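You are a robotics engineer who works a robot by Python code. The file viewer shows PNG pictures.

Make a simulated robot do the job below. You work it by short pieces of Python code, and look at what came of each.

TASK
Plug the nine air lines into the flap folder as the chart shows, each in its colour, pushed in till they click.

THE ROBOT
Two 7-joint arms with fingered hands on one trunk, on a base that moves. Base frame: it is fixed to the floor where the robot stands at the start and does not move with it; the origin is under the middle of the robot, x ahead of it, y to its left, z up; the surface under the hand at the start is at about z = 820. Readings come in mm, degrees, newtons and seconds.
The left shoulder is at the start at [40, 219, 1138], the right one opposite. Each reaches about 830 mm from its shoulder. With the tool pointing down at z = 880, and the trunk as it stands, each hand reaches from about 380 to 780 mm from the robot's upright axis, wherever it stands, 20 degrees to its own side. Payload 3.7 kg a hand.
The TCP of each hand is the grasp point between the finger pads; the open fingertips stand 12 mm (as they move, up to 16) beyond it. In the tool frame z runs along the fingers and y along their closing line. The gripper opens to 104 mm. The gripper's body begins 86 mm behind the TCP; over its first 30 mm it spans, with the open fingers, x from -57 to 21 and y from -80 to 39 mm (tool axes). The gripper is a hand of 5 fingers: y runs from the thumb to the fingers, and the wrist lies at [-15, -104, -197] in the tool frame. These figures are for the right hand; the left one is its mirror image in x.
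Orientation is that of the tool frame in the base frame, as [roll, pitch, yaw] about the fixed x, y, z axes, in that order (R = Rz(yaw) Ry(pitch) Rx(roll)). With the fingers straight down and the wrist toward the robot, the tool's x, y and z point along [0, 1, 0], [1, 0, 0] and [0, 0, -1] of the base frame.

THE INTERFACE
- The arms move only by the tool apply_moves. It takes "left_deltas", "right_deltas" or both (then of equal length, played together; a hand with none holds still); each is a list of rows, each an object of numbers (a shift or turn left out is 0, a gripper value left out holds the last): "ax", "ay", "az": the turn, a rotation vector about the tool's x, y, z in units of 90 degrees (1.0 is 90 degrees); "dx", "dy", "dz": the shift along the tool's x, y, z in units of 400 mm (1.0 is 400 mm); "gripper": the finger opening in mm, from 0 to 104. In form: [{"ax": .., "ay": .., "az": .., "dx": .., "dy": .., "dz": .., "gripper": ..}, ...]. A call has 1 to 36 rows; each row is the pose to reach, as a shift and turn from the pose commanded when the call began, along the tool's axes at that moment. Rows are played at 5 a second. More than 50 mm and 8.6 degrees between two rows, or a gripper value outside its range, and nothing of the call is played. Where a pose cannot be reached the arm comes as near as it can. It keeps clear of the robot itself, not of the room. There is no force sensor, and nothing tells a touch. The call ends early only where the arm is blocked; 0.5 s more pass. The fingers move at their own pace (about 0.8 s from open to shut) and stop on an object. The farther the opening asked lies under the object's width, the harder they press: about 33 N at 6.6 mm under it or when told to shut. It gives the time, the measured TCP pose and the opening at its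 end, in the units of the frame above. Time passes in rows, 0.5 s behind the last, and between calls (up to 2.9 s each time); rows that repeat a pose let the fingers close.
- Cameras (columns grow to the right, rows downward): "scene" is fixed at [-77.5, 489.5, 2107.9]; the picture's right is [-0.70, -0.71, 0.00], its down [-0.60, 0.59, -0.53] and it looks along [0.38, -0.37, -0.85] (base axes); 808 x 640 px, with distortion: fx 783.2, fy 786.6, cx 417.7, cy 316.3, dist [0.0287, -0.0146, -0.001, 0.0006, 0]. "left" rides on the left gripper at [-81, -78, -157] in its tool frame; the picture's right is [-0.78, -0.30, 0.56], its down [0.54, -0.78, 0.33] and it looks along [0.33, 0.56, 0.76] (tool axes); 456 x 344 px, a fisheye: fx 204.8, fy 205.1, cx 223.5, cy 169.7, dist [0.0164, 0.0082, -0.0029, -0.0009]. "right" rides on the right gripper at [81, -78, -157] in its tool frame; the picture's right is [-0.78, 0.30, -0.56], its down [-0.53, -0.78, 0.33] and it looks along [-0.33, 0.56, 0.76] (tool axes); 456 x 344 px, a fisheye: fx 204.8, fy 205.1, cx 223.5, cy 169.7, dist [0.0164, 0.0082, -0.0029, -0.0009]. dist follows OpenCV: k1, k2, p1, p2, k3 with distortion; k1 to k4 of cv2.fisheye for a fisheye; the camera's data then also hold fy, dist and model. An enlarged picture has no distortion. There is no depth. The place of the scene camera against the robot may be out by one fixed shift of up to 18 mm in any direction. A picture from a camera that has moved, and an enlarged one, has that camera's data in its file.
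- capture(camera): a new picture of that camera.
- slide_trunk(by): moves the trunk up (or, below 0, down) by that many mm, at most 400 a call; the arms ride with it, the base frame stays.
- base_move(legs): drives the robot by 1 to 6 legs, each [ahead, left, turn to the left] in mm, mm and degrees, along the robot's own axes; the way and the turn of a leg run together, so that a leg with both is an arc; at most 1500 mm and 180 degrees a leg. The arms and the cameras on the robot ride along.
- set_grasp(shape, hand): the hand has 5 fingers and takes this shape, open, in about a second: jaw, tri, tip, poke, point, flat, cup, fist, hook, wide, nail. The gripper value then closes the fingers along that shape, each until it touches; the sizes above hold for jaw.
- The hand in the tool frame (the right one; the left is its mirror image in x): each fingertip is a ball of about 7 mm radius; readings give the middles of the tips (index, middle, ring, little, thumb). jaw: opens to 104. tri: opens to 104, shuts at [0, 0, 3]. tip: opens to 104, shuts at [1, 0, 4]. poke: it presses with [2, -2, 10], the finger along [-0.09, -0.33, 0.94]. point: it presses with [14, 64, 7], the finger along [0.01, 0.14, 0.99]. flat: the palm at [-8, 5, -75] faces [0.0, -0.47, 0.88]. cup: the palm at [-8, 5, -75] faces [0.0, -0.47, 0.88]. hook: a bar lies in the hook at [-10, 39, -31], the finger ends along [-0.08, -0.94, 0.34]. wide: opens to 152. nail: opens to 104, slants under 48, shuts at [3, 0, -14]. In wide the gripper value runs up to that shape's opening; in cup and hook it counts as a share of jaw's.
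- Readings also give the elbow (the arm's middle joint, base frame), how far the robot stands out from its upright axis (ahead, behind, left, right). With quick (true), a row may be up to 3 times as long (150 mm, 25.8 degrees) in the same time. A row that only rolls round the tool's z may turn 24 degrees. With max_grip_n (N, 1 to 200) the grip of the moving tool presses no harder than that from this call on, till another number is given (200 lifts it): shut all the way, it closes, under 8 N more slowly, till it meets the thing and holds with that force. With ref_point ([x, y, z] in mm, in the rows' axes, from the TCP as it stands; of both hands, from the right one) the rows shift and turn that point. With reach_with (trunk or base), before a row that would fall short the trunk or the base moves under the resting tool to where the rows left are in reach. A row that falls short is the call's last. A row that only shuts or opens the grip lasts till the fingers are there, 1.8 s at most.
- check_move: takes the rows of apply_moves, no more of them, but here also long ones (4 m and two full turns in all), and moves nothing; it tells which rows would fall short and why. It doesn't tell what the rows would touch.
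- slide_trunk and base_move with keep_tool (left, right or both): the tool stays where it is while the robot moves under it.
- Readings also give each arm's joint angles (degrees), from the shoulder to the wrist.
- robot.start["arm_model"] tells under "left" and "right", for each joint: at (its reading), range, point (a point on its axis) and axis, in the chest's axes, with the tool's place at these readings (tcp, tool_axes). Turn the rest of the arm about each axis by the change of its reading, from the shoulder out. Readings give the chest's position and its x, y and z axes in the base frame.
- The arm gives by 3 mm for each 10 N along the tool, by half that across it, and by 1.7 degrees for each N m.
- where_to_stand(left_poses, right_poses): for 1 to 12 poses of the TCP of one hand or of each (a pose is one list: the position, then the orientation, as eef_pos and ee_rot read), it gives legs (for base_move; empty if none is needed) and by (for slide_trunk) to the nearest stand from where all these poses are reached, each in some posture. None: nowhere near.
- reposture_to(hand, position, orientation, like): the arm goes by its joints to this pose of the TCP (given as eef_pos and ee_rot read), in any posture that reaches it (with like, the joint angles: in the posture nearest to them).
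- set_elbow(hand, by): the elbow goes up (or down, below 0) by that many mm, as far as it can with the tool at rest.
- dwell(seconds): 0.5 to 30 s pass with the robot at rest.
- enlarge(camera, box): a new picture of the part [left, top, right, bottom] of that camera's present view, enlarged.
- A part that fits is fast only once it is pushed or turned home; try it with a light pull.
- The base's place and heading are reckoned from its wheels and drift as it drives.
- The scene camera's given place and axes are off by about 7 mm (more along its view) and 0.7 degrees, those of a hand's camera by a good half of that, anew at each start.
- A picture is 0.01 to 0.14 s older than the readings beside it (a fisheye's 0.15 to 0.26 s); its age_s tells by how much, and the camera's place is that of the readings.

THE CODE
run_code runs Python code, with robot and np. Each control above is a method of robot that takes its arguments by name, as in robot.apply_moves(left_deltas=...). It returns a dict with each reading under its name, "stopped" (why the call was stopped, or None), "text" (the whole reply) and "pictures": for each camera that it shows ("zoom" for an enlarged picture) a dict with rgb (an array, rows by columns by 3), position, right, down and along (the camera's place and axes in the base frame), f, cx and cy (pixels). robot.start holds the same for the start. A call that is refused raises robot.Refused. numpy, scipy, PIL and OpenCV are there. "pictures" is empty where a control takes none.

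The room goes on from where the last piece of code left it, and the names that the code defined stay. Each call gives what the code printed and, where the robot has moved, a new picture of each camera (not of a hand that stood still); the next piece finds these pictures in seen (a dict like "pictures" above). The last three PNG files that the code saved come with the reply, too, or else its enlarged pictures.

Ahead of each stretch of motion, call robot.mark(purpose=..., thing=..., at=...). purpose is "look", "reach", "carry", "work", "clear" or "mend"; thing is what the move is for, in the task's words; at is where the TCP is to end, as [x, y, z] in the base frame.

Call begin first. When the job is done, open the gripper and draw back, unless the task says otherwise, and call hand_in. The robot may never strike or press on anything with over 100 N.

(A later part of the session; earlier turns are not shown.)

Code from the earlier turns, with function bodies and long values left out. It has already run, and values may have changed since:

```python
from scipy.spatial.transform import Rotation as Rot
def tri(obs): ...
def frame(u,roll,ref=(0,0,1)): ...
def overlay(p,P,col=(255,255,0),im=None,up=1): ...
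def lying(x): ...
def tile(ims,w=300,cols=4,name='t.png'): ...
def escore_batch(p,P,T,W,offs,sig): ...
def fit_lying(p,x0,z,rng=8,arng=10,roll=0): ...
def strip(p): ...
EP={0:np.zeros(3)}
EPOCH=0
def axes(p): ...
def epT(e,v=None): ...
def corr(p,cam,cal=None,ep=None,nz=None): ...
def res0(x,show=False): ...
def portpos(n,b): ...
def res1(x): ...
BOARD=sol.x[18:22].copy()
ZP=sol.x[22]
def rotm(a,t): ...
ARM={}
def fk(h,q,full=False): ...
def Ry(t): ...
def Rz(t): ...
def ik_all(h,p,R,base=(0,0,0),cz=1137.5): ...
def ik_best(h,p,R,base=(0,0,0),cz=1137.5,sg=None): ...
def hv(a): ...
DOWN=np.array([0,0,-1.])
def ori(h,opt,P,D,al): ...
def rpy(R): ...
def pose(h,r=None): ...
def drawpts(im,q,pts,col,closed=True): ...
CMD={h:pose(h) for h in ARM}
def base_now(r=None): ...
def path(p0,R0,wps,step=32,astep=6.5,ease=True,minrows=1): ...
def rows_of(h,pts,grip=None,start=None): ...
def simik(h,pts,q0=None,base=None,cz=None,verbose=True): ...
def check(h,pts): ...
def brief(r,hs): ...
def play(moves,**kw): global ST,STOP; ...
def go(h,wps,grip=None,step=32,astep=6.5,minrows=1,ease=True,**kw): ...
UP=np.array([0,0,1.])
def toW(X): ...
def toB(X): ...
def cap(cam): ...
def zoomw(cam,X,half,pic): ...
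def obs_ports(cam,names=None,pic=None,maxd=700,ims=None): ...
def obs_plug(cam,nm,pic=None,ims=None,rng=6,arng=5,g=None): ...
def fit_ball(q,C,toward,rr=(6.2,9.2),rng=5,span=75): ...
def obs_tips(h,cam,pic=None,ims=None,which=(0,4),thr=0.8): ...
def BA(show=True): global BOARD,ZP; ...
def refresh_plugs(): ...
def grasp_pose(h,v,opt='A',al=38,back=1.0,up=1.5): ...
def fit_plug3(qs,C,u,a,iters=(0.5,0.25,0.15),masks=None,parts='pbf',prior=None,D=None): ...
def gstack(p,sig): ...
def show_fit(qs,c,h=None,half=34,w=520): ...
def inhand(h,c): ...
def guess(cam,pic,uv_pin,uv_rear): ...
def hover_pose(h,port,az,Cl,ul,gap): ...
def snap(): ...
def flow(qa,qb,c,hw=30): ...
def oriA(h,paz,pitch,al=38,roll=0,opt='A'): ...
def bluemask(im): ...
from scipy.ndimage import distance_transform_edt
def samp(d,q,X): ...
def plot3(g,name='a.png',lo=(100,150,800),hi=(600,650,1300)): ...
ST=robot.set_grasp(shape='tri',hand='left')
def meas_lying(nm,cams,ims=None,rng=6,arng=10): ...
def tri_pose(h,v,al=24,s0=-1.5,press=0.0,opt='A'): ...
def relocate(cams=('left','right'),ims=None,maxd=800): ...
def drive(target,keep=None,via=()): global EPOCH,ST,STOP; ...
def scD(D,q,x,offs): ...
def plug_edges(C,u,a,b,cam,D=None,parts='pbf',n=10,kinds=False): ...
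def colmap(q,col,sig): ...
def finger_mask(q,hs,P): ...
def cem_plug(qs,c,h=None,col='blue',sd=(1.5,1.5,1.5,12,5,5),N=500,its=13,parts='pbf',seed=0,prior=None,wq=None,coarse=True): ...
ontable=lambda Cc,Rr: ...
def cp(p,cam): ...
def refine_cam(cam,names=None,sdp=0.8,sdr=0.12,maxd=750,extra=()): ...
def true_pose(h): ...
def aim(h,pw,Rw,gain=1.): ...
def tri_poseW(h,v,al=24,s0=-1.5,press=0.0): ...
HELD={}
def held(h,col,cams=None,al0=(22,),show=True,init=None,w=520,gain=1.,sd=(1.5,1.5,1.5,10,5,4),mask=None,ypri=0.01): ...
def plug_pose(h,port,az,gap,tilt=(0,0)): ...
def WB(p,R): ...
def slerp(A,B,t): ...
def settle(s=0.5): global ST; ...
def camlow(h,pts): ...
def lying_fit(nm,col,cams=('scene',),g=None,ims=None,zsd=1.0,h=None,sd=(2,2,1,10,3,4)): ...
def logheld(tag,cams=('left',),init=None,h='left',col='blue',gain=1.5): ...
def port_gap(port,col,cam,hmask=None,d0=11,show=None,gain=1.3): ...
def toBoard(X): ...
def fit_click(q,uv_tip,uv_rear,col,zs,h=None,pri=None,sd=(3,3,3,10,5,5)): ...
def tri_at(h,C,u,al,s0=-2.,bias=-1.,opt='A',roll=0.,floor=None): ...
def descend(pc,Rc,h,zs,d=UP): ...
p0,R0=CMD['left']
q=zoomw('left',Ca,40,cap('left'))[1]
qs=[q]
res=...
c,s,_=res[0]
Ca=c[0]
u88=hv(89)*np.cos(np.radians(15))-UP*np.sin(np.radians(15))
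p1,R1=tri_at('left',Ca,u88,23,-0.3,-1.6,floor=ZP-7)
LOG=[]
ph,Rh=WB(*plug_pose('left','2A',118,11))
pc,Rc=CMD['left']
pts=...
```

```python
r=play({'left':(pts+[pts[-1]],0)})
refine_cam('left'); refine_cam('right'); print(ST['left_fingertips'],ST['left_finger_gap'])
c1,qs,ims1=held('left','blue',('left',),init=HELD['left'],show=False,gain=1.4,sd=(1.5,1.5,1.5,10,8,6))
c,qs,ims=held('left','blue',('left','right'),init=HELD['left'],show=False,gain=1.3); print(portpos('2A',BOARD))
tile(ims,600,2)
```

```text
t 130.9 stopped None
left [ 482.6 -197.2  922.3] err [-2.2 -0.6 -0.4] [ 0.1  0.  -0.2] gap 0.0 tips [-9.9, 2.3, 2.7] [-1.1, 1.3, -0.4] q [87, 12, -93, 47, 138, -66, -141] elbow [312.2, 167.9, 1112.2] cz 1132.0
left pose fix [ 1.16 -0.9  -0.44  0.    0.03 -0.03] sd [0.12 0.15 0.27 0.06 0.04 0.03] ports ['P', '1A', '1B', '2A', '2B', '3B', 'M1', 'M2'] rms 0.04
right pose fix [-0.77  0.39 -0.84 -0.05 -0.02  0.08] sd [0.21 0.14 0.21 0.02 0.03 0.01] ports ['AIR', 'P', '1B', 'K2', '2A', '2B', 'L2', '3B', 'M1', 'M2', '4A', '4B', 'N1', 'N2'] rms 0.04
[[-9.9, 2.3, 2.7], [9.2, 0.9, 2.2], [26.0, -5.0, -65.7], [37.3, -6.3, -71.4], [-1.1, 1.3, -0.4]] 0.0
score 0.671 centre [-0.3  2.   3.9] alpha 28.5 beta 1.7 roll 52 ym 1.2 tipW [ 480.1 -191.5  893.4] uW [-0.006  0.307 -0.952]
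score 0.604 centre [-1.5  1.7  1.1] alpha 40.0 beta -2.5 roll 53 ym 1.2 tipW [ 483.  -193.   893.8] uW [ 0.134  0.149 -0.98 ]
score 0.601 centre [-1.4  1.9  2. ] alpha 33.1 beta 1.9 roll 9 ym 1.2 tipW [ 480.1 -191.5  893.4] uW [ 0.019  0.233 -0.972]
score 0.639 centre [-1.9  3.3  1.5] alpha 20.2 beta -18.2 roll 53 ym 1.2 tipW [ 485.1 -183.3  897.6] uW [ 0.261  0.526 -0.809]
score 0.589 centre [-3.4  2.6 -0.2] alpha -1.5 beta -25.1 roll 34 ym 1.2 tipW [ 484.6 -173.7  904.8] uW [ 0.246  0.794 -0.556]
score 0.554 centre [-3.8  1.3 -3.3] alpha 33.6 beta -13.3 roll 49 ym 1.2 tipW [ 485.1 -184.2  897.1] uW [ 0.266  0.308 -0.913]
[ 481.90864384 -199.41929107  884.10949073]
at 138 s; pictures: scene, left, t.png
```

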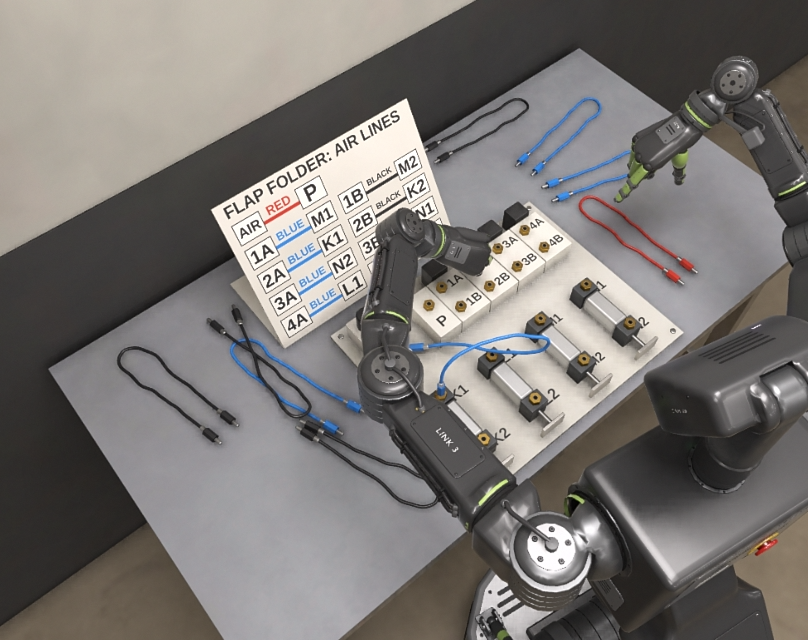

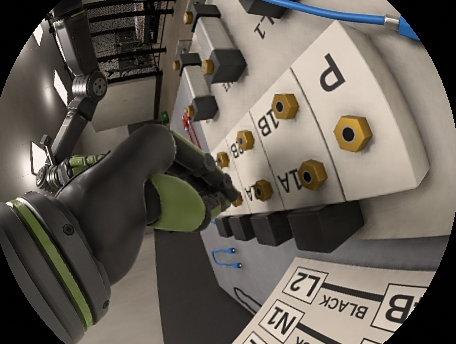

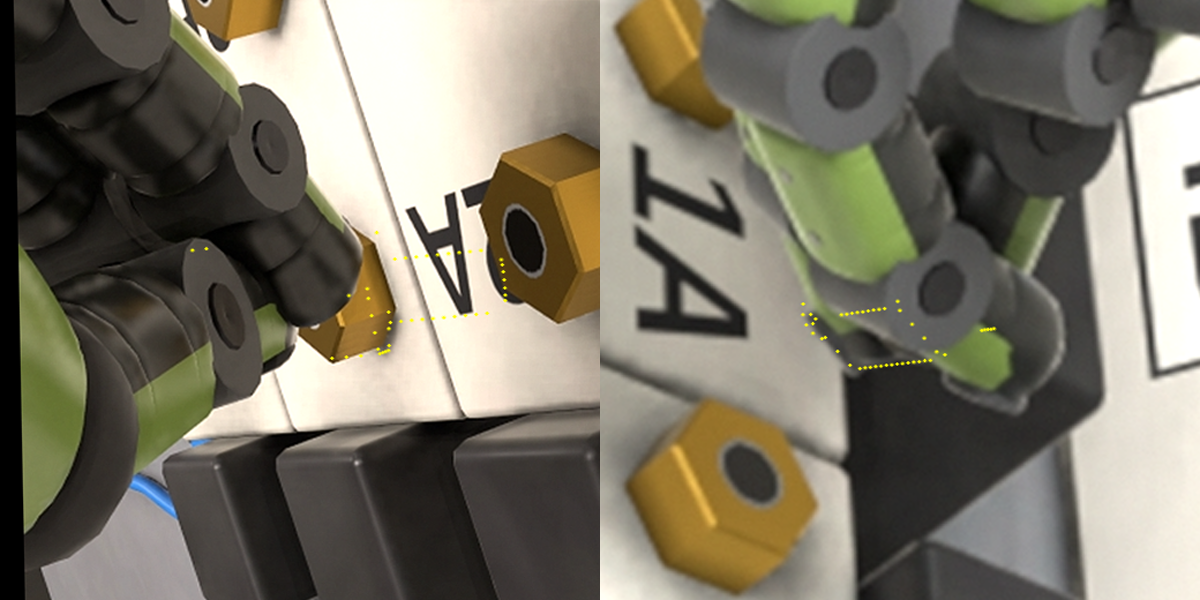

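```python
ST=robot.dwell(seconds=0.5); refine_cam('left'); refine_cam('right')
qs_=cp(robot.enlarge(camera='scene',box=[370,280,590,454])['pictures']['zoom'],'scene')
qr=cp(robot.enlarge(camera='right',box=[110,20,270,180])['pictures']['zoom'],'right')
def skel(qa,qb,lo,hi,col='blue',st=2.5,ta=1.2,tb=0.9):
    def m(q):
        f=q['rgb'].astype(int)
        return distance_transform_edt((f[...,2]-f[...,0]>50) if col=='blue' else (f[...,0]-f[...,1]>70) if col=='red' else f.mean(2)<55)
    g=np.mgrid[lo[0]:hi[0]:st,lo[1]:hi[1]:st,lo[2]:hi[2]:st].reshape(3,-1).T
    g=g[samp(m(qa),qa,g)>ta]; return g[samp(m(qb),qb,g)>tb]
g=skel(qs_,qr,(150,-300,830),(560,100,1250)); plot3(g,'a.png',(100,-350,800))
tile([qs_['rgb'],qr['rgb']],700,2,'b.png')
```

```text
left pose fix [ 1.1  -0.93 -0.44  0.    0.02 -0.03] sd [0.12 0.15 0.27 0.06 0.04 0.03] ports ['P', '1A', '1B', '2A', '2B', '3B', 'M1', 'M2'] rms 0.03
right pose fix [-0.77  0.42 -0.79 -0.06 -0.02  0.08] sd [0.21 0.14 0.21 0.02 0.03 0.01] ports ['AIR', 'P', '1B', 'K2', '2A', '2B', 'L2', '3B', 'M1', 'M2', '4A', '4B', 'N1', 'N2'] rms 0.03
at 146 s; pictures: scene, a.png, b.png
```

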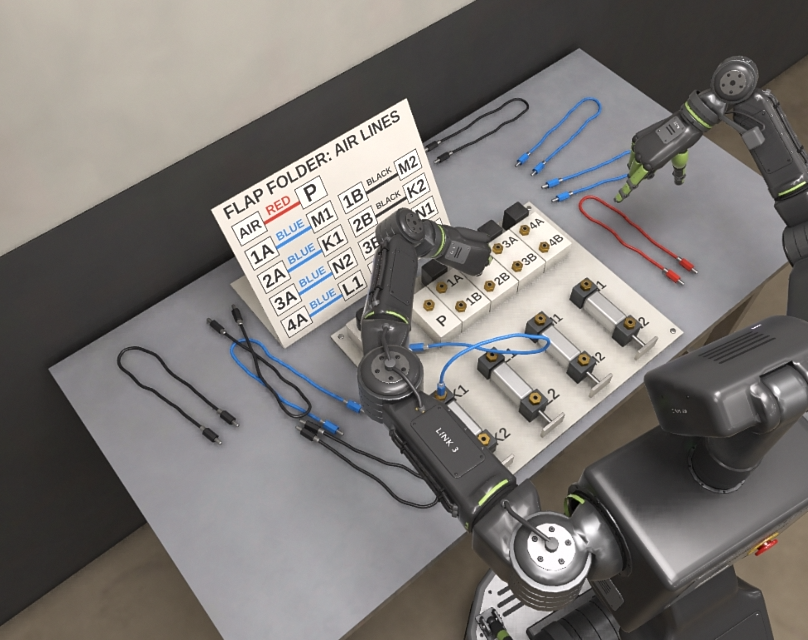

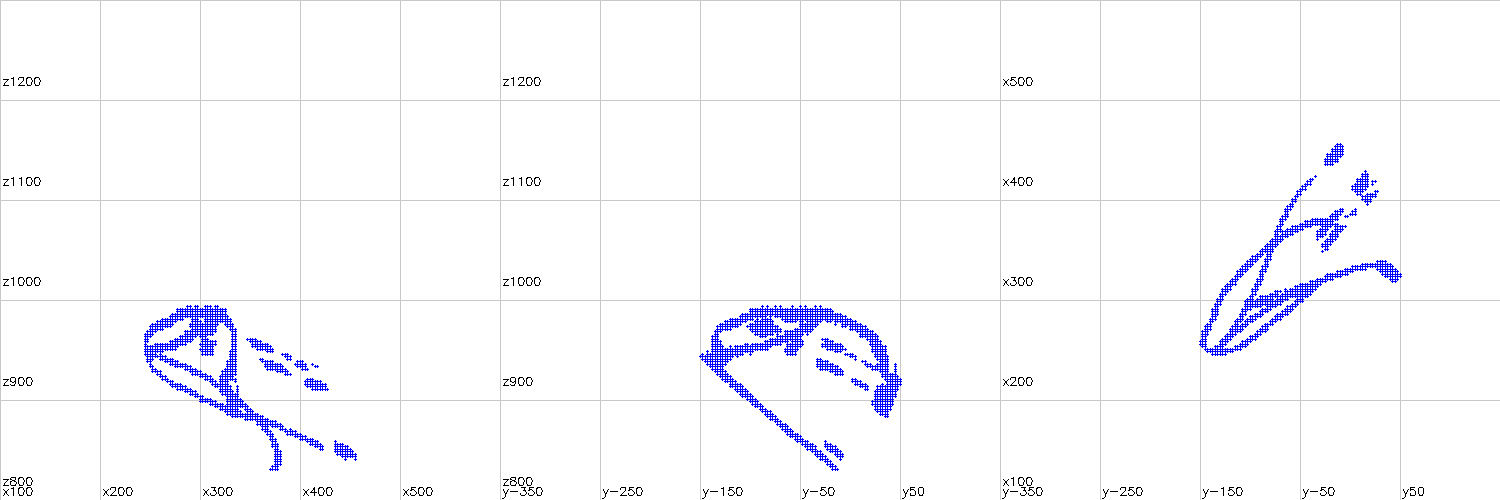

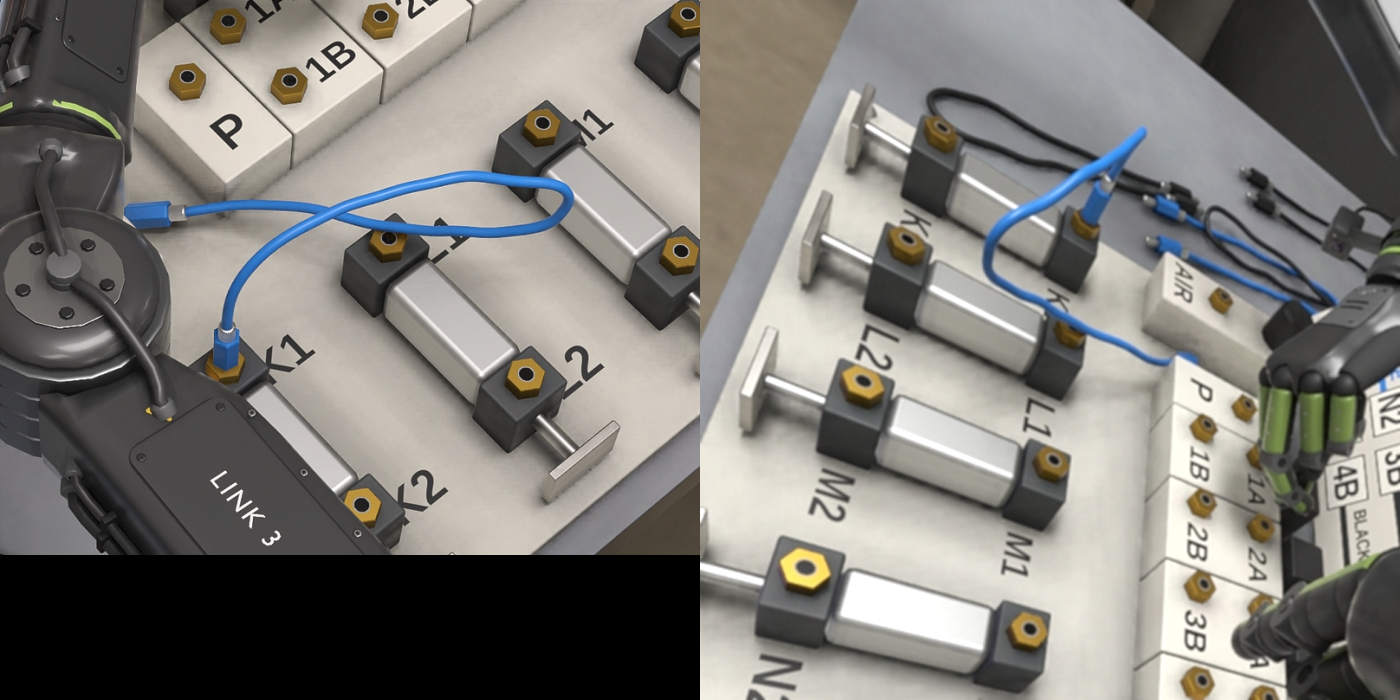

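```python
from PIL import Image
for c in ['scene','left','right']:
    r=robot.capture(camera=c)
    Image.fromarray(r['pictures'][c]['rgb']).save(f'/tmp/now_{c}.png') if False else None
    Image.fromarray(r['pictures'][c]['rgb']).resize((int(r['pictures'][c]['rgb'].shape[1]*(1.5 if c=='scene' else 2)),int(r['pictures'][c]['rgb'].shape[0]*(1.5 if c=='scene' else 2))),Image.LANCZOS).save(f'now_{c}.png')
print(r['text'][:3000])
```

```text
taken
at 150 s; pictures: now_scene.png, now_left.png, now_right.png
```

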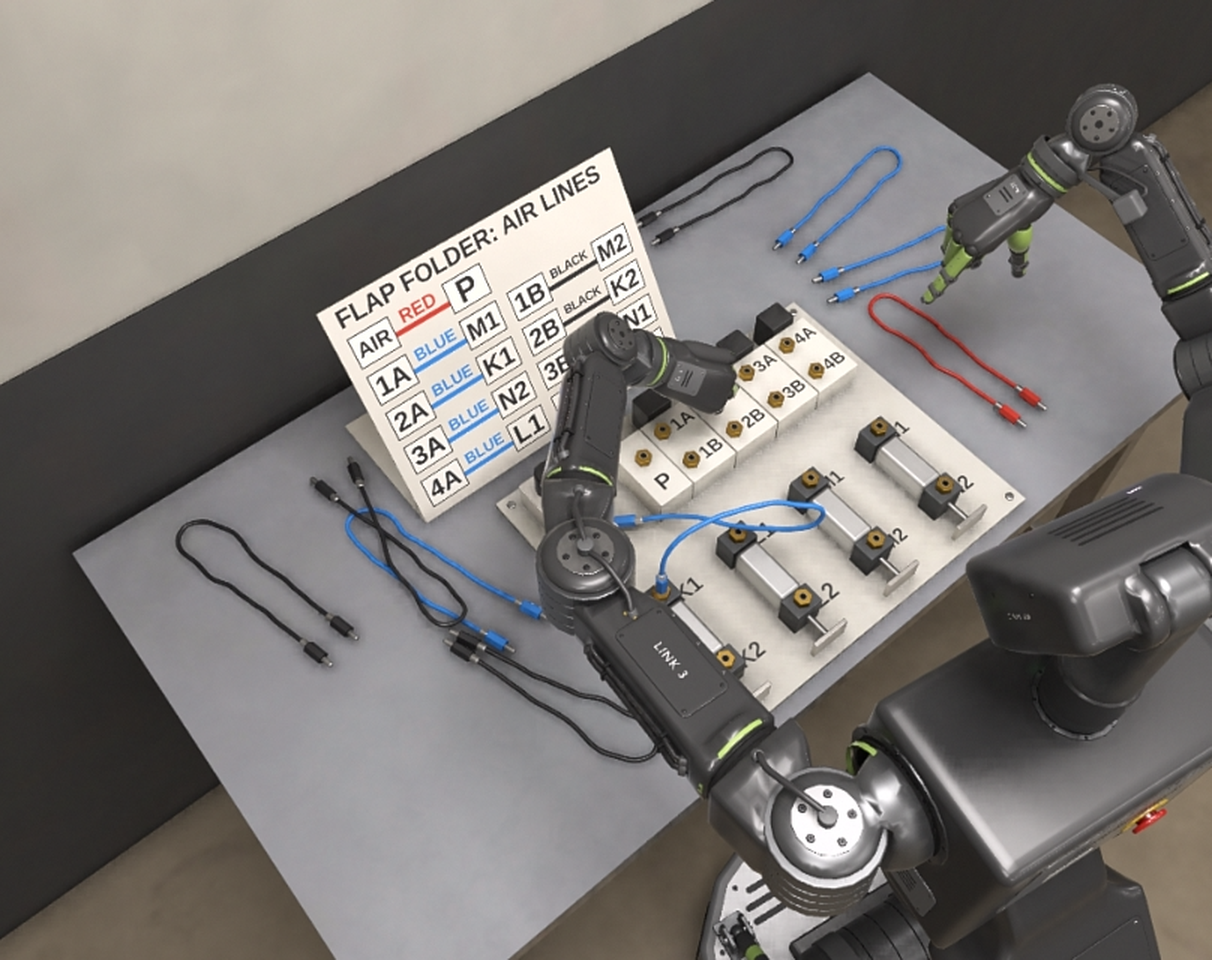

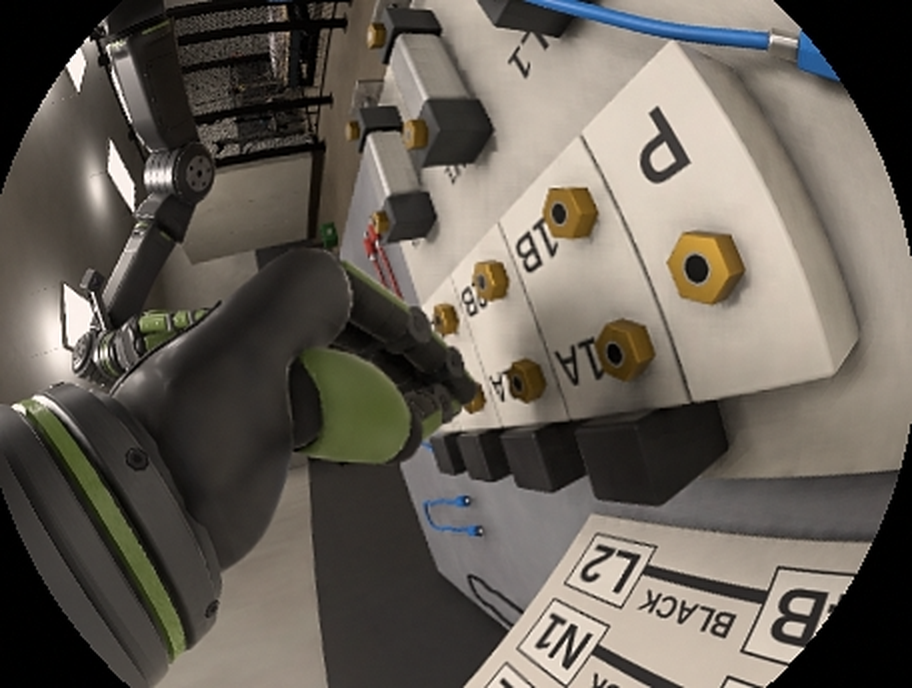

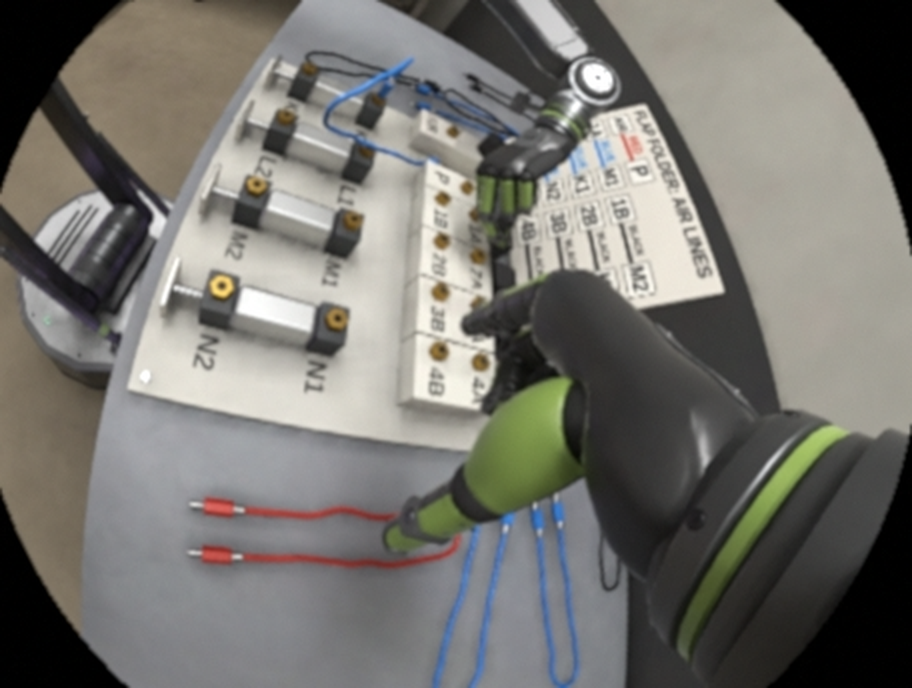

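```python
print({k:v for k,v in ST.items() if k not in('pictures','text')})
qa=zoomw('scene',np.array([340,-60,900]),190,cap('scene'))[1]; qb=zoomw('right',np.array([340,-60,900]),190,cap('right'))[1]
g=skel(qa,qb,(200,-220,830),(500,100,1050))
plot3(g,'a.png',(100,-300,750))
tile([qa['rgb'],qb['rgb']],700,2,'b.png')
```

```text
{'stopped': None, 'time': 140.6, 'left_eef_pos': [482.4, -197.3, 922.3], 'left_ee_rot': [-169.2, -44.1, -77.3], 'left_finger_gap': 0.0, 'left_shape': 'tri', 'left_fingertips': [[-9.9, 2.3, 2.7], [9.2, 0.9, 2.2], [26.0, -5.0, -65.7], [37.3, -6.3, -71.4], [-1.1, 1.3, -0.4]], 'left_joint angles': [86.6, 11.7, -92.8, 47.1, 137.9, -65.8, -141.0], 'left_elbow': [311.1, 163.1, 1113.3], 'right_eef_pos': [300.3, -446.1, 1051.8], 'right_ee_rot': [-179.8, -0.1, 155.1], 'right_finger_gap': 103.7, 'right_shape': 'tip', 'right_fingertips': [[0.1, 57.7, 2.1], [-9.0, -4.1, -46.9], [-24.6, -7.5, -55.3], [-35.8, -9.0, -62.2], [-0.3, -60.0, 2.0]], 'right_joint angles': [74.8, 51.0, -37.9, 73.3, 101.5, -106.1, -53.9], 'right_elbow': [22.1, -505.3, 1093.3], 'trunk travel left (down, up)': [-373.0, 99.0], 'robot x, y, heading': [-98.9, -1.1, -14.9], 'stands out': [656.0, 362.0, 330.0, 534.0], 'chest position': [-95.0, -3.4, 1132.0], 'chest axes': [[0.967, -0.2548, -0.003], [0.2548, 0.967, 0.0015], [0.0025, -0.0022, 1.0]]}
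at 152 s; pictures: a.png, b.png
```

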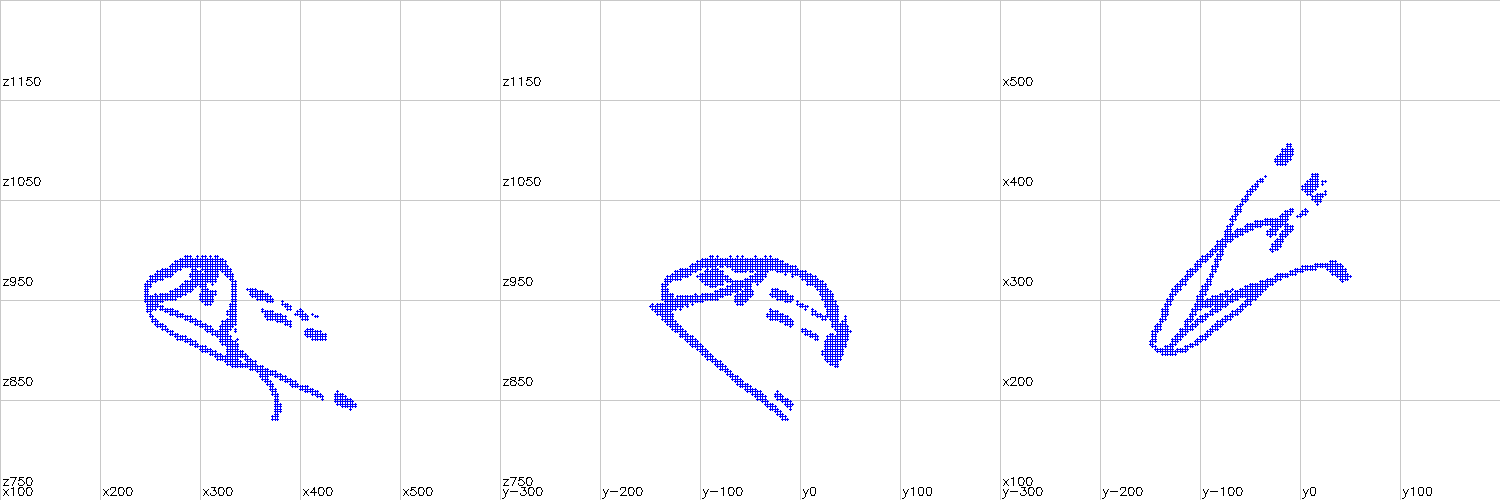

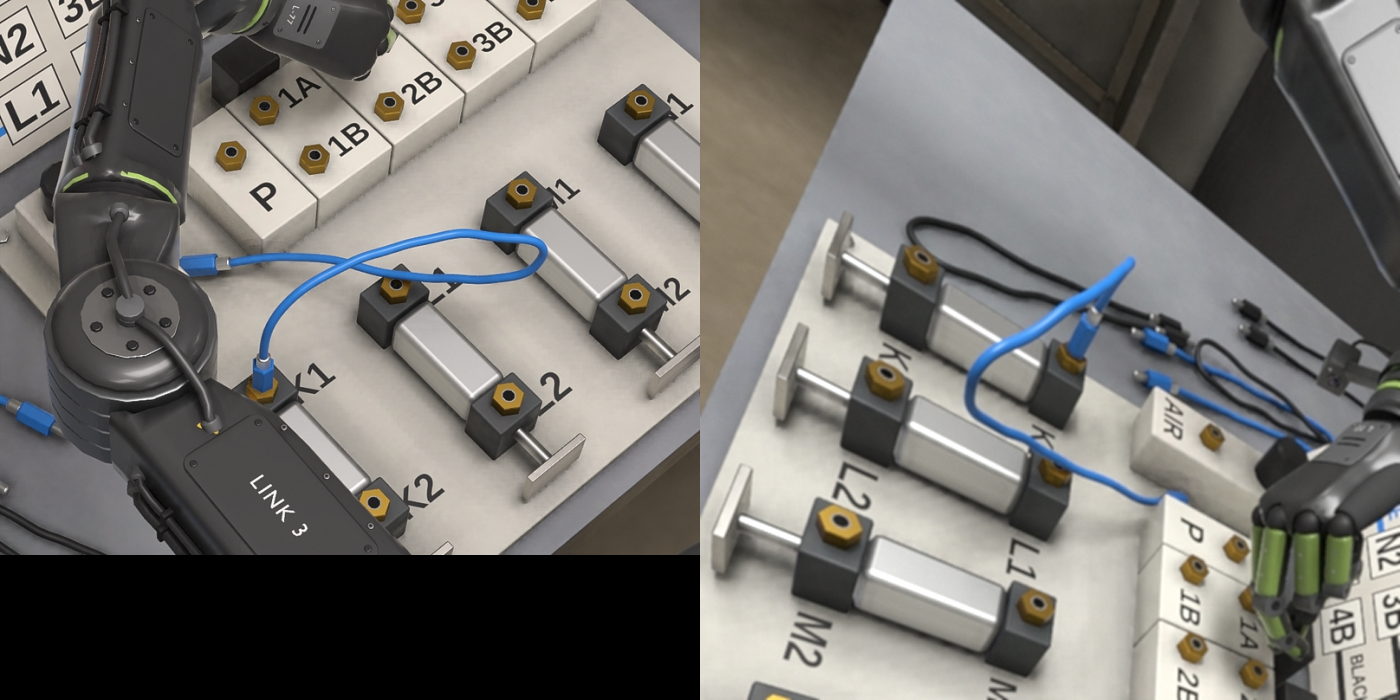

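```python
u=g[g[:,2]>972]
for y in range(-130,20,15):
    k=u[np.abs(u[:,1]-y)<3]
    if len(k): print(y,len(k),k.mean(0).round(0),k.min(0),k.max(0))
def topR(psi,tilt=0,taz=0):
    """top-down hand, y_tool at azimuth psi; the wrist leaned by tilt toward azimuth taz"""
    y=hv(psi); R=np.array([np.cross(y,DOWN),y,DOWN]).T
    return Rot.from_rotvec(np.cross(UP,hv(taz))*np.radians(tilt)).as_matrix()@R
print(ST['robot x, y, heading'], EP[EPOCH])
R1=topR(-35); p1=np.array([290,-80,964.])
pts=path(*CMD['left'],[WB(np.array([440,-170,1000.]),slerp(CMD['left'][1],R1,0.4)),WB(p1+[10,-5,75],R1),WB(p1,R1)])
q,_,_=simik('left',pts)
for psi,t,taz in((-35,0,0),(-30,25,170),(-10,25,150),(-50,30,150),(0,0,0)):
    R2=topR(psi,t,taz); pts2=path(*pts[-1],[WB(np.array([330,-100,1100.]),slerp(R1,R2,0.4)),WB(np.array([470,-185,1150.]),R2)])
    simik('left',pts2,q)
for az in (200,213,230,250,270):
    R=ori('right','A',DOWN,-hv(az),38); p=portpos('2A',BOARD)+UP*17
    m,qq,E=ik_best('right',*WB(p,R),base_now()[0],sg=-1); print(az,round(m),qq.round() if qq is not None else None,E.round() if E is not None else None)
```

```text
-130 8 [ 255. -129.  973.] [ 250.  -132.5  972.5] [ 260.  -127.5  975. ]
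-115 24 [ 267. -115.  976.] [ 262.5 -117.5  972.5] [ 272.5 -112.5  980. ]
-100 28 [ 282. -100.  982.] [ 275.  -102.5  972.5] [292.5 -97.5 990. ]
-85 47 [294. -85. 981.] [285.  -87.5 972.5] [302.5 -82.5 992.5]
-70 30 [300. -70. 986.] [295.  -72.5 972.5] [307.5 -67.5 992.5]
-55 36 [308. -55. 985.] [302.5 -57.5 977.5] [312.5 -52.5 992.5]
-40 52 [312. -40. 980.] [302.5 -42.5 972.5] [317.5 -37.5 990. ]
-25 29 [320. -25. 985.] [315.  -27.5 977.5] [325.  -22.5 990. ]
-10 18 [326. -10. 980.] [322.5 -12.5 972.5] [327.5  -7.5 985. ]
5 14 [331.   5. 975.] [327.5   2.5 972.5] [332.5   7.5 977.5]
[-98.9, -1.1, -14.9] [-1.10402592  2.17156101 -0.17660622]
left 25 rows; margins [25, 26, 28, 31, 29, 29, 30, 32, 28, 24, 24, 24, 25, 25, 26, 27, 27, 25, 23, 22, 22, 20, 18, 17, 16] maxjump 23 q [ 123.   25. -117.  128.   66.  -59.   93.] elbow [ 271.  251. 1285.]
left 12 rows; margins [17, 19, 22, 27, 32, 34, 35, 37, 37, 33, 30, 28] maxjump 10 q [ 123.    5. -106.   59.  104.  -66.   34.] elbow [ 260.  143. 1300.]
left 12 rows; margins [16, 17, 19, 22, 25, 29, 34, 37, 40, 38, 36, 35] maxjump 6 q [ 124.   12. -106.   87.   64.  -61.   70.] elbow [ 263.  181. 1304.]
left 12 rows; margins [16, 17, 18, 21, 24, 28, 33, 38, 40, 37, 35, 34] maxjump 6 q [ 123.   11. -105.   87.   62.  -69.   94.] elbow [ 264.  174. 1301.]
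left 12 rows; margins [16, 16, 18, 20, 23, 26, 30, 32, 32, 32, 33, 33] maxjump 6 q [ 128.   20. -114.   92.   64.  -36.   61.] elbow [ 258.  226. 1311.]
left 12 rows; margins [17, 19, 22, 27, 33, 36, 36, 33, 28, 24, 20, 18] maxjump 11 q [ 124.   -5. -109.   51.   95.  -82.   68.] elbow [ 240.   90. 1303.]
200 47 [  65.   30.  -64.   69.  115.  -54. -125.] [  99. -425. 1026.]
213 34 [  60.   18.  -41.   53.  102.  -80. -138.] [ 127. -372. 1001.]
230 -99 None None
250 -99 None None
270 -99 None None
at 152 s; pictures: none, as the robot has not moved
```

```python
def hand_spheres(h,gap=0):
    o=gap/2
    S=[(0,7+o,3,7),(0,18+o*.85,-12,8),(0,29+o*.7,-27,9),(3,36+o*.35,-55,10),(5,15,-85,13),
       (0,-8-o,3,8),(1,-18-o*.8,-16,9.5),(2,-28-o*.6,-35,11),(8,-32-o*.3,-60,19),(5,-35,-85,25),
       (-9,-4,-47,8),(-25,-7,-55,8),(-36,-9,-62,8),(-10,14,-45,8),(-27,12,-50,8),(-12,30,-55,10),(-30,27,-57,10),(-46,20,-62,10),
       (-5,0,-95,25),(-35,0,-95,24),(-5,-40,-115,28),(-32,-40,-115,26),(-15,-65,-145,38),(-15,-104,-197,52),
       (81,-78,-157,22),(92,-86,-172,19),(50,-78,-160,18)]
    S=np.array(S,float)
    if h=='left': S[:,0]*=-1
    return S
def arm_spheres(h,p,R,E=None,gap=0,Sh=None):
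    S=hand_spheres(h,gap); X=np.c_[p+S[:,:3]@R.T,S[:,3]]
    if E is not None:
        W=X[23,:3]; X=np.vstack([X]+[np.r_[W+(E-W)*t,48 if t<1 else 60] for t in np.linspace(1/6,1,6)])
        if Sh is not None: X=np.vstack([X]+[np.r_[E+(Sh-E)*t,55] for t in(0.25,0.5,0.75)])
    return X
def sdist(A,B):
    d=np.linalg.norm(A[:,None,:3]-B[None,:,:3],axis=2)-A[:,None,3]-B[None,:,3]; i=np.unravel_index(d.argmin(),d.shape); return d[i],i
def simE(h,pts,q0=None,base=None,cz=None):
    b,z=base_now(); base=b if base is None else base; cz=cz or z
    q=np.array(ST[h+'_joint angles'] if q0 is None else q0); out=[]; E0=np.array(ST[h+'_elbow'])
    for p,R in pts:
        r=ik_all(h,p,R,base,cz)
        if r is None: out.append((q,E0,-99,0)); continue
        Q,E,m=r; dq=np.linalg.norm(Q-q,axis=1); i=(dq*0.5+np.maximum(dq-30,0)*2+1.0*np.maximum(25-m,0)+5*np.maximum(3-m,0)).argmin()
        j=np.abs(Q[i]-q).max(); q=Q[i]; E0=E[i]; out.append((q,E0,m[i],j))
    return out
def both(mv,q0={},base=None,verbose=True):
    """joint margins and the gap between the two arms along two paths (base frame)"""
    n=max(len(v) for v in mv.values()); P={h:list(mv.get(h,[CMD[h]])) for h in ARM}; P={h:v+[v[-1]]*(n-len(v)) for h,v in P.items()}
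    O={h:simE(h,P[h],q0.get(h),base) for h in ARM}
    d=[sdist(arm_spheres('left',*P['left'][i],O['left'][i][1],30),arm_spheres('right',*P['right'][i],O['right'][i][1],30)) for i in range(n)]
    k=int(np.argmin([x[0] for x in d]))
    if verbose:
        for h in mv: print(h,len(mv[h]),'rows; min margin',round(min(o[2] for o in O[h])),'end',round(O[h][-1][2]),'jump',round(max(o[3] for o in O[h])),'q',O[h][-1][0].round().astype(int).tolist(),'elbow',O[h][-1][1].round())
        print('  arms gap',round(d[k][0]),'at row',k,'spheres',[int(x) for x in d[k][1]],'end',round(d[-1][0]))
    return {h:O[h][-1][0] for h in ARM}
RL=ori('left','A',DOWN,-hv(115),38); pL=np.array([495,-55,1000.])
ptsL=path(*CMD['left'],[WB(np.array([488,-160,965.]),RL),WB(pL,RL)])
for psi in(-20,-5,10):
    R1=topR(psi); p1=np.array([297,-76,964.])
    ptsR=path(*CMD['right'],[WB(p1+[-5,-70,95],slerp(CMD['right'][1],R1,0.85)),WB(p1+[0,-5,55],R1),WB(p1,R1)])
    q=both({'left':ptsL,'right':ptsR})
    R2=topR(70,32,215)
    pts2=path(*ptsR[-1],[WB(np.array([320,-110,1090.]),slerp(R1,R2,0.4)),WB(np.array([480,-200,1140.]),R2)])
    q2=both({'left':[ptsL[-1]],'right':pts2},q)
    both({'left':path(*ptsL[-1],[WB(portpos('2A',BOARD)+UP*70,RL)]),'right':[pts2[-1]]},q2)
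```

```text
left 7 rows; min margin 25 end 26 jump 6 q [83, 36, -77, 64, 138, -73, -138] elbow [ 298.  301. 1106.]
right 17 rows; min margin 13 end 26 jump 14 q [108, 12, -100, 117, 68, -89, 112] elbow [ 163. -341. 1224.]
  arms gap 96 at row 15 spheres [3, 3] end 97
left 1 rows; min margin 26 end 26 jump 0 q [83, 36, -77, 64, 138, -73, -138] elbow [ 298.  301. 1106.]
right 17 rows; min margin 21 end 50 jump 15 q [88, 27, -56, 65, 112, -65, -57] elbow [ 131. -420. 1132.]
  arms gap 96 at row 0 spheres [3, 3] end 138
left 7 rows; min margin 27 end 37 jump 4 q [77, 15, -70, 51, 125, -67, -135] elbow [ 308.  184. 1071.]
right 1 rows; min margin 50 end 50 jump 0 q [88, 27, -56, 65, 112, -65, -57] elbow [ 131. -420. 1132.]
  arms gap 80 at row 6 spheres [19, 5] end 80
left 7 rows; min margin 25 end 26 jump 6 q [83, 36, -77, 64, 138, -73, -138] elbow [ 298.  301. 1106.]
right 16 rows; min margin 13 end 23 jump 14 q [99, 18, -93, 121, 61, -87, 94] elbow [ 158. -374. 1182.]
  arms gap 90 at row 14 spheres [3, 3] end 91
left 1 rows; min margin 26 end 26 jump 0 q [83, 36, -77, 64, 138, -73, -138] elbow [ 298.  301. 1106.]
right 15 rows; min margin 20 end 48 jump 15 q [86, 26, -52, 65, 109, -67, -57] elbow [ 134. -415. 1124.]
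  arms gap 91 at row 0 spheres [3, 3] end 138
left 7 rows; min margin 27 end 37 jump 4 q [77, 15, -70, 51, 125, -67, -135] elbow [ 308.  184. 1071.]
right 1 rows; min margin 48 end 48 jump 0 q [86, 26, -52, 65, 109, -67, -57] elbow [ 134. -415. 1124.]
  arms gap 80 at row 6 spheres [19, 5] end 80
left 7 rows; min margin 25 end 26 jump 6 q [83, 36, -77, 64, 138, -73, -138] elbow [ 298.  301. 1106.]
right 16 rows; min margin 13 end 22 jump 12 q [90, 23, -84, 122, 58, -84, 74] elbow [ 147. -398. 1136.]
  arms gap 87 at row 14 spheres [3, 3] end 88
left 1 rows; min margin 26 end 26 jump 0 q [83, 36, -77, 64, 138, -73, -138] elbow [ 298.  301. 1106.]
right 13 rows; min margin 21 end 46 jump 15 q [84, 25, -48, 65, 105, -69, -56] elbow [ 138. -410. 1116.]
  arms gap 89 at row 0 spheres [3, 3] end 138
left 7 rows; min margin 27 end 37 jump 4 q [77, 15, -70, 51, 125, -67, -135] elbow [ 308.  184. 1071.]
right 1 rows; min margin 46 end 46 jump 0 q [84, 25, -48, 65, 105, -69, -56] elbow [ 138. -410. 1116.]
  arms gap 80 at row 6 spheres [19, 5] end 80
at 152 s; pictures: none, as the robot has not moved
```

```python
R1=topR(-5); p1=np.array([296,-76,963.])
ptsR=path(*CMD['right'],[WB(p1+[-5,-70,95],slerp(CMD['right'][1],R1,0.85)),WB(p1+[0,-5,55],R1),WB(p1,R1)])
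gR=list(np.linspace(100,52,len(ptsR)))+[0]; ptsR=ptsR+[ptsR[-1]]
robot.mark(purpose='mend',thing='blue air line K1-2A (loop, to lift the dropped plug)',at=ptsR[-1][0].tolist())
r=play({'left':(ptsL,list(np.linspace(10,60,len(ptsL)))),'right':(ptsR,gR)},max_grip_n=200)
ST=robot.set_grasp(shape='tip',hand='left')
q=zoomw('right',p1,60,cap('right'))[1]; q2=zoomw('scene',p1,150,cap('scene'))[1]
tile([q['rgb'],q2['rgb']],600,2)
```

```text
t 159.0 stopped None
left [ 493.5  -56.9 1001. ] err [-2.8 -1.6  1. ] [ 0.1 -0.1 -0.2] gap 57.5 tips [-9.0, 37.1, 4.1] [-0.6, -38.7, 2.4] q [84, 37, -79, 66, 139, -72, -138] elbow [297.6, 303.8, 1114.8] cz 1136.9
right [295.  -77.7 964.7] err [-2.3 -0.7  1.7] [-0.4  0.1  0.1] gap 0.0 tips [3.9, -10.5, -1.5] [-4.9, 4.5, -2.0] q [89, 17, -84, 122, 55, -97, 90] elbow [161.7, -374.7, 1134.6] cz 1136.9
at 160 s; pictures: scene, right, left, t.png
```

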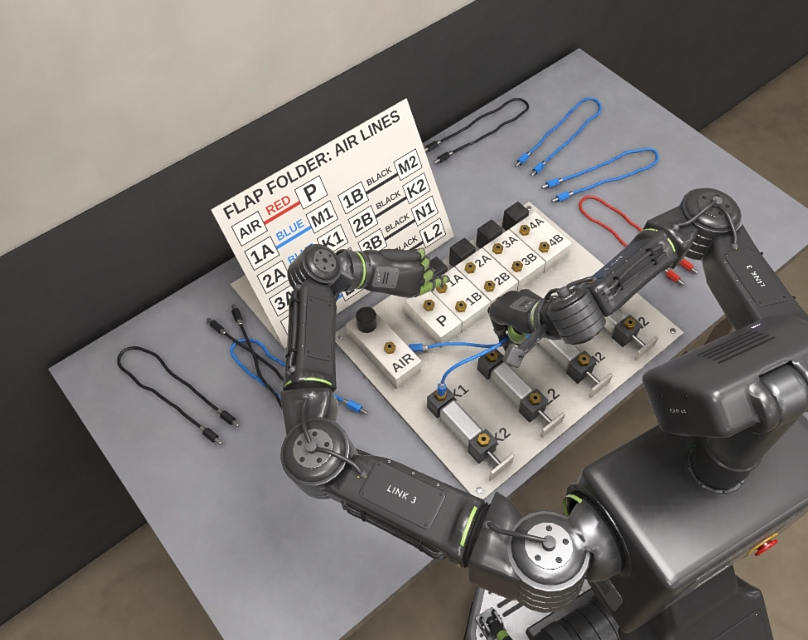

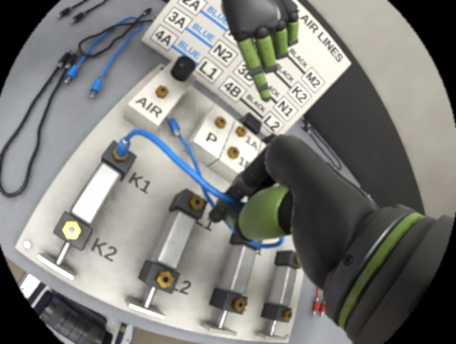

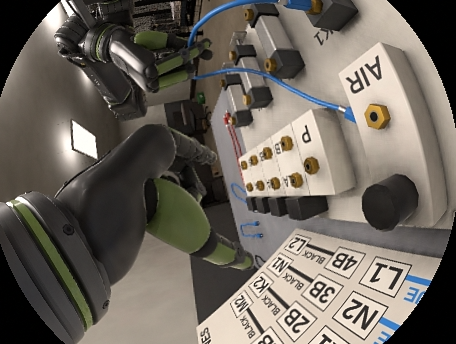

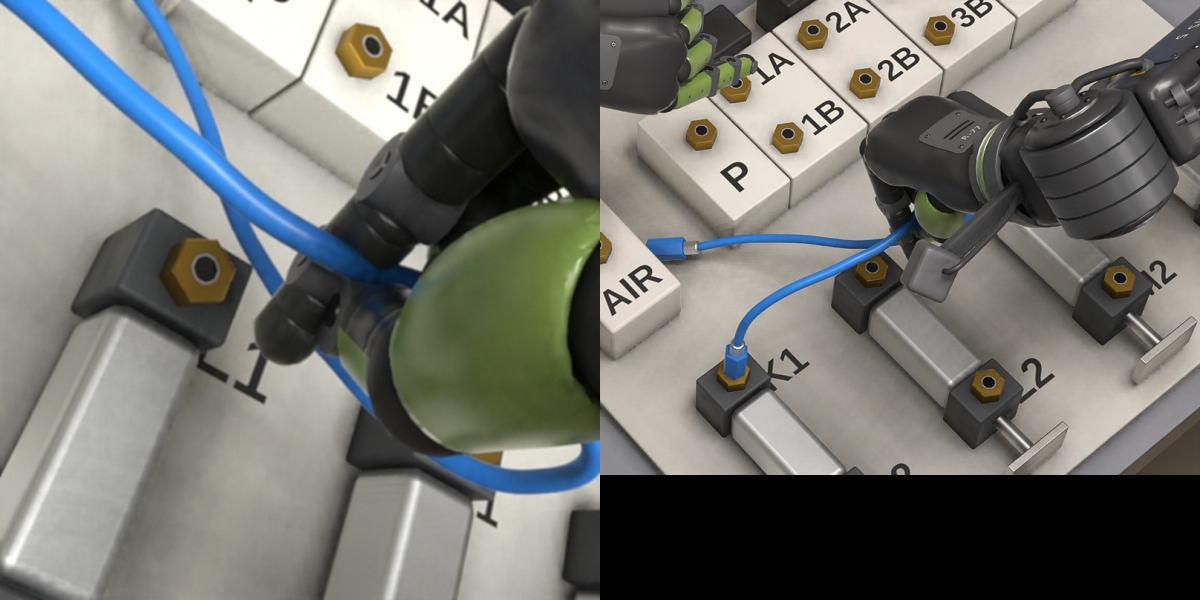

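```python
R2=topR(65,30,215)
pts=path(*CMD['right'],[WB(np.array([292,-100,1070.]),slerp(R1,R2,0.25)),WB(np.array([350,-150,1160.]),slerp(R1,R2,0.7))],step=20,astep=5)
both({'right':pts})
robot.mark(purpose='mend',thing='blue air line K1-2A (lift the loop)',at=pts[-1][0].tolist())
r=play({'right':(pts,0)}); settle(0.8)
```

```text
right 14 rows; min margin 18 end 34 jump 10 q [93, 40, -60, 110, 85, -64, 12] elbow [  79. -470. 1163.]
  arms gap 92 at row 0 spheres [3, 3] end 147
t 163.8 stopped None
right [ 350.6 -152.5 1159.9] err [-1.  -1.7 -0.1] [ 0.1 -0.2 -0.1] gap 0.0 tips [4.2, -12.0, -1.4] [-6.9, 7.2, -2.0] q [93, 40, -59, 111, 84, -65, 14] elbow [83.5, -472.5, 1160.1] cz 1137.4
at 165 s; pictures: scene, right, left
```

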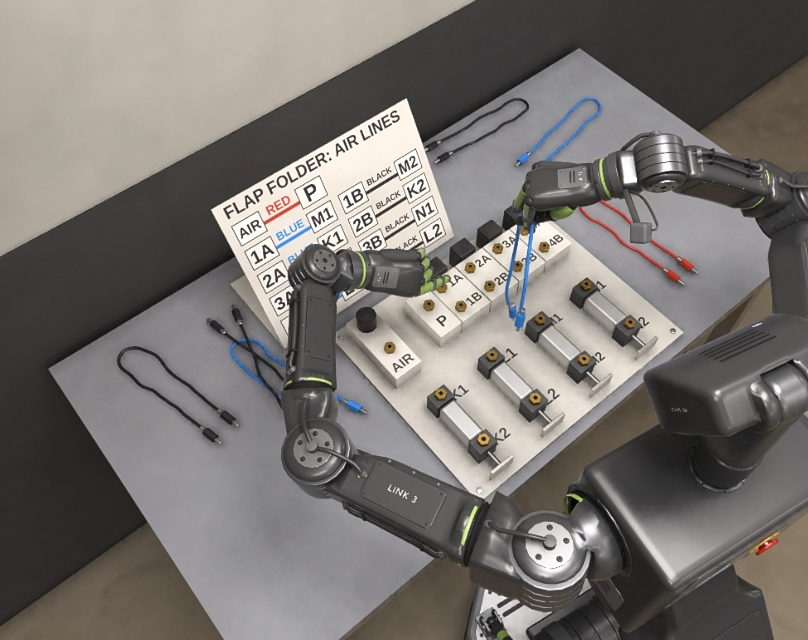

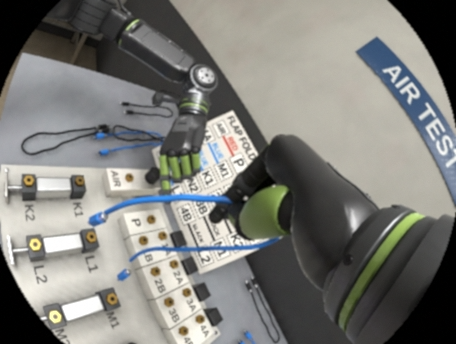

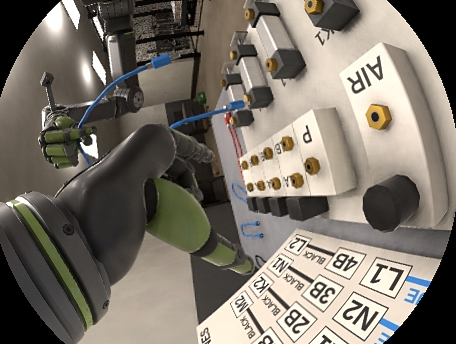

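```python
DONE=set()
for c in('left','right'): refine_cam(c)
P={c:cp(cap(c),c) for c in('scene','left','right')}
A=tri([(P['left'],(162,62)),(P['right'],(97,219))]); B=tri([(P['left'],(236,105)),(P['right'],(124,275))])
print(A,B)
```

```text
left pose fix [-0.06 -0.93 -0.09 -0.05  0.03 -0.02] sd [0.14 0.09 0.17 0.02 0.03 0.02] ports ['AIR', 'P', '1A', '1B', 'K1', '2A', '2B', 'L1', 'L2', '3A', '3B', 'M1', '4A', '4B'] rms 0.05
right pose fix [ 1.08  0.29 -0.74 -0.11 -0.05  0.  ] sd [0.32 0.29 0.21 0.03 0.05 0.02] ports ['AIR', 'P', '1A', '1B', 'K1', 'K2', '2A', '2B', 'L1', 'L2', '3A', '3B', 'M1', '4A', '4B'] rms 0.05
(array([ 285.00398139,  -97.34312072, 1030.78537422]), array([0.7, 0.7])) (array([ 337.55619176, -172.56126944,  919.10950109]), array([1.2, 1.2]))
at 173 s; pictures: 1075_zoom.png, 1076_zoom.png, 1077_zoom.png
```

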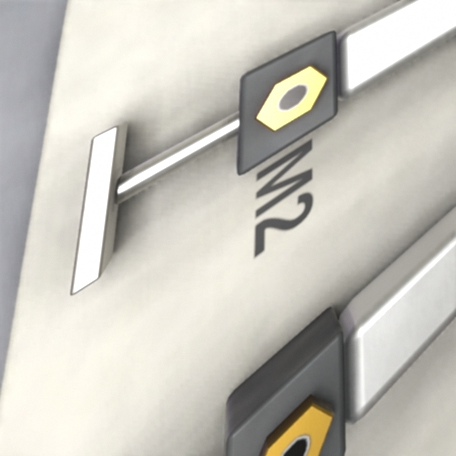

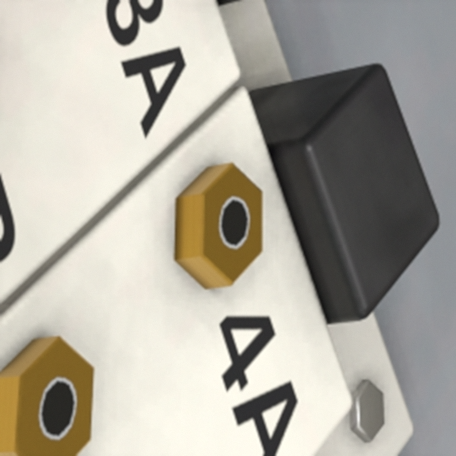

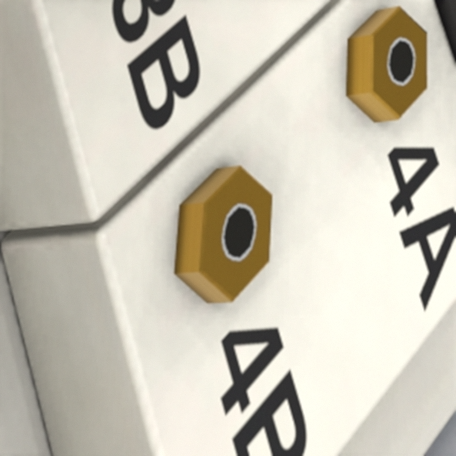

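```python
def fit_hang(X,col,cams,h=None,u0=DOWN,half=40,sd=(3,3,3,15,8,8),rolls=(0,20,40),gain=1.0,init=None,prior=None,verbose=True):
    qs=[zoomw(c,X,half,cap(c))[1] for c in cams]; qs=[q for q in qs if q is not None]
    if gain!=1:
        for q in qs: q['rgb']=np.clip(q['rgb'].astype(float)*gain,0,255).astype(np.uint8)
    st=[(np.array(X,float),)+frame(u0,np.radians(ro),(1,0,0)) for ro in rolls]
    res=[cem_plug(qs,c,h,col,seed=i,sd=sd,prior=prior) for i,c in enumerate(st)]; res.sort(key=lambda r:-r[1])
    for c,s,_ in res[:3] if verbose else []:
        fl=np.cos(np.pi/6)*c[2]+0.5*c[3]
        print('score %.3f'%s,'C',c[0].round(1),'u',c[1].round(3),'flat az %.0f'%(np.degrees(np.arctan2(fl[1],fl[0]))%60),'tip',(c[0]+27*c[1]).round(1))
    return res[0][0],qs
for i in range(2):
    r=robot.capture(camera='left'); print(r['time'] if 'time' in r else r['text'])
ims=[]
cA,qs=fit_hang(A[0],'blue',('left','right','scene'),u0=np.array([-.2,.2,-1])); ims+=show_fit(qs,cA,w=400)
cB,qs=fit_hang(B[0],'blue',('left','right','scene')); ims+=show_fit(qs,cB,w=400)
tile(ims,400,3,'b.png')
Xm=np.array([330,-150,1040.])
qa=zoomw('scene',Xm,190,cap('scene'))[1]; qb=zoomw('left',Xm,190,cap('left'))[1]; qc=zoomw('right',Xm,130,cap('right'))[1]
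g=skel(qa,qb,(200,-330,870),(500,0,1250)); plot3(g,'a.png',(100,-400,800))
tile([qa['rgb'],qb['rgb'],qc['rgb']],500,3,'c.png')
```

```text
taken
taken
score 1.240 C [ 282.8  -98.3 1032. ] u [-0.066  0.205 -0.977] flat az 39 tip [ 281.   -92.8 1005.7]
score 1.240 C [ 282.8  -98.3 1032. ] u [-0.066  0.204 -0.977] flat az 39 tip [ 281.   -92.8 1005.7]
score 1.240 C [ 282.8  -98.3 1032.1] u [-0.066  0.204 -0.977] flat az 39 tip [ 281.   -92.8 1005.7]
score 0.855 C [ 345.4 -172.4  917.2] u [-0.091 -0.138 -0.986] flat az 47 tip [ 342.9 -176.2  890.6]
score 0.849 C [ 345.4 -172.4  917.2] u [-0.089 -0.133 -0.987] flat az 47 tip [ 343.  -176.   890.6]
score 0.842 C [ 345.4 -172.4  917.2] u [-0.084 -0.127 -0.988] flat az 47 tip [ 343.1 -175.8  890.5]
at 173 s; pictures: b.png, a.png, c.png
```

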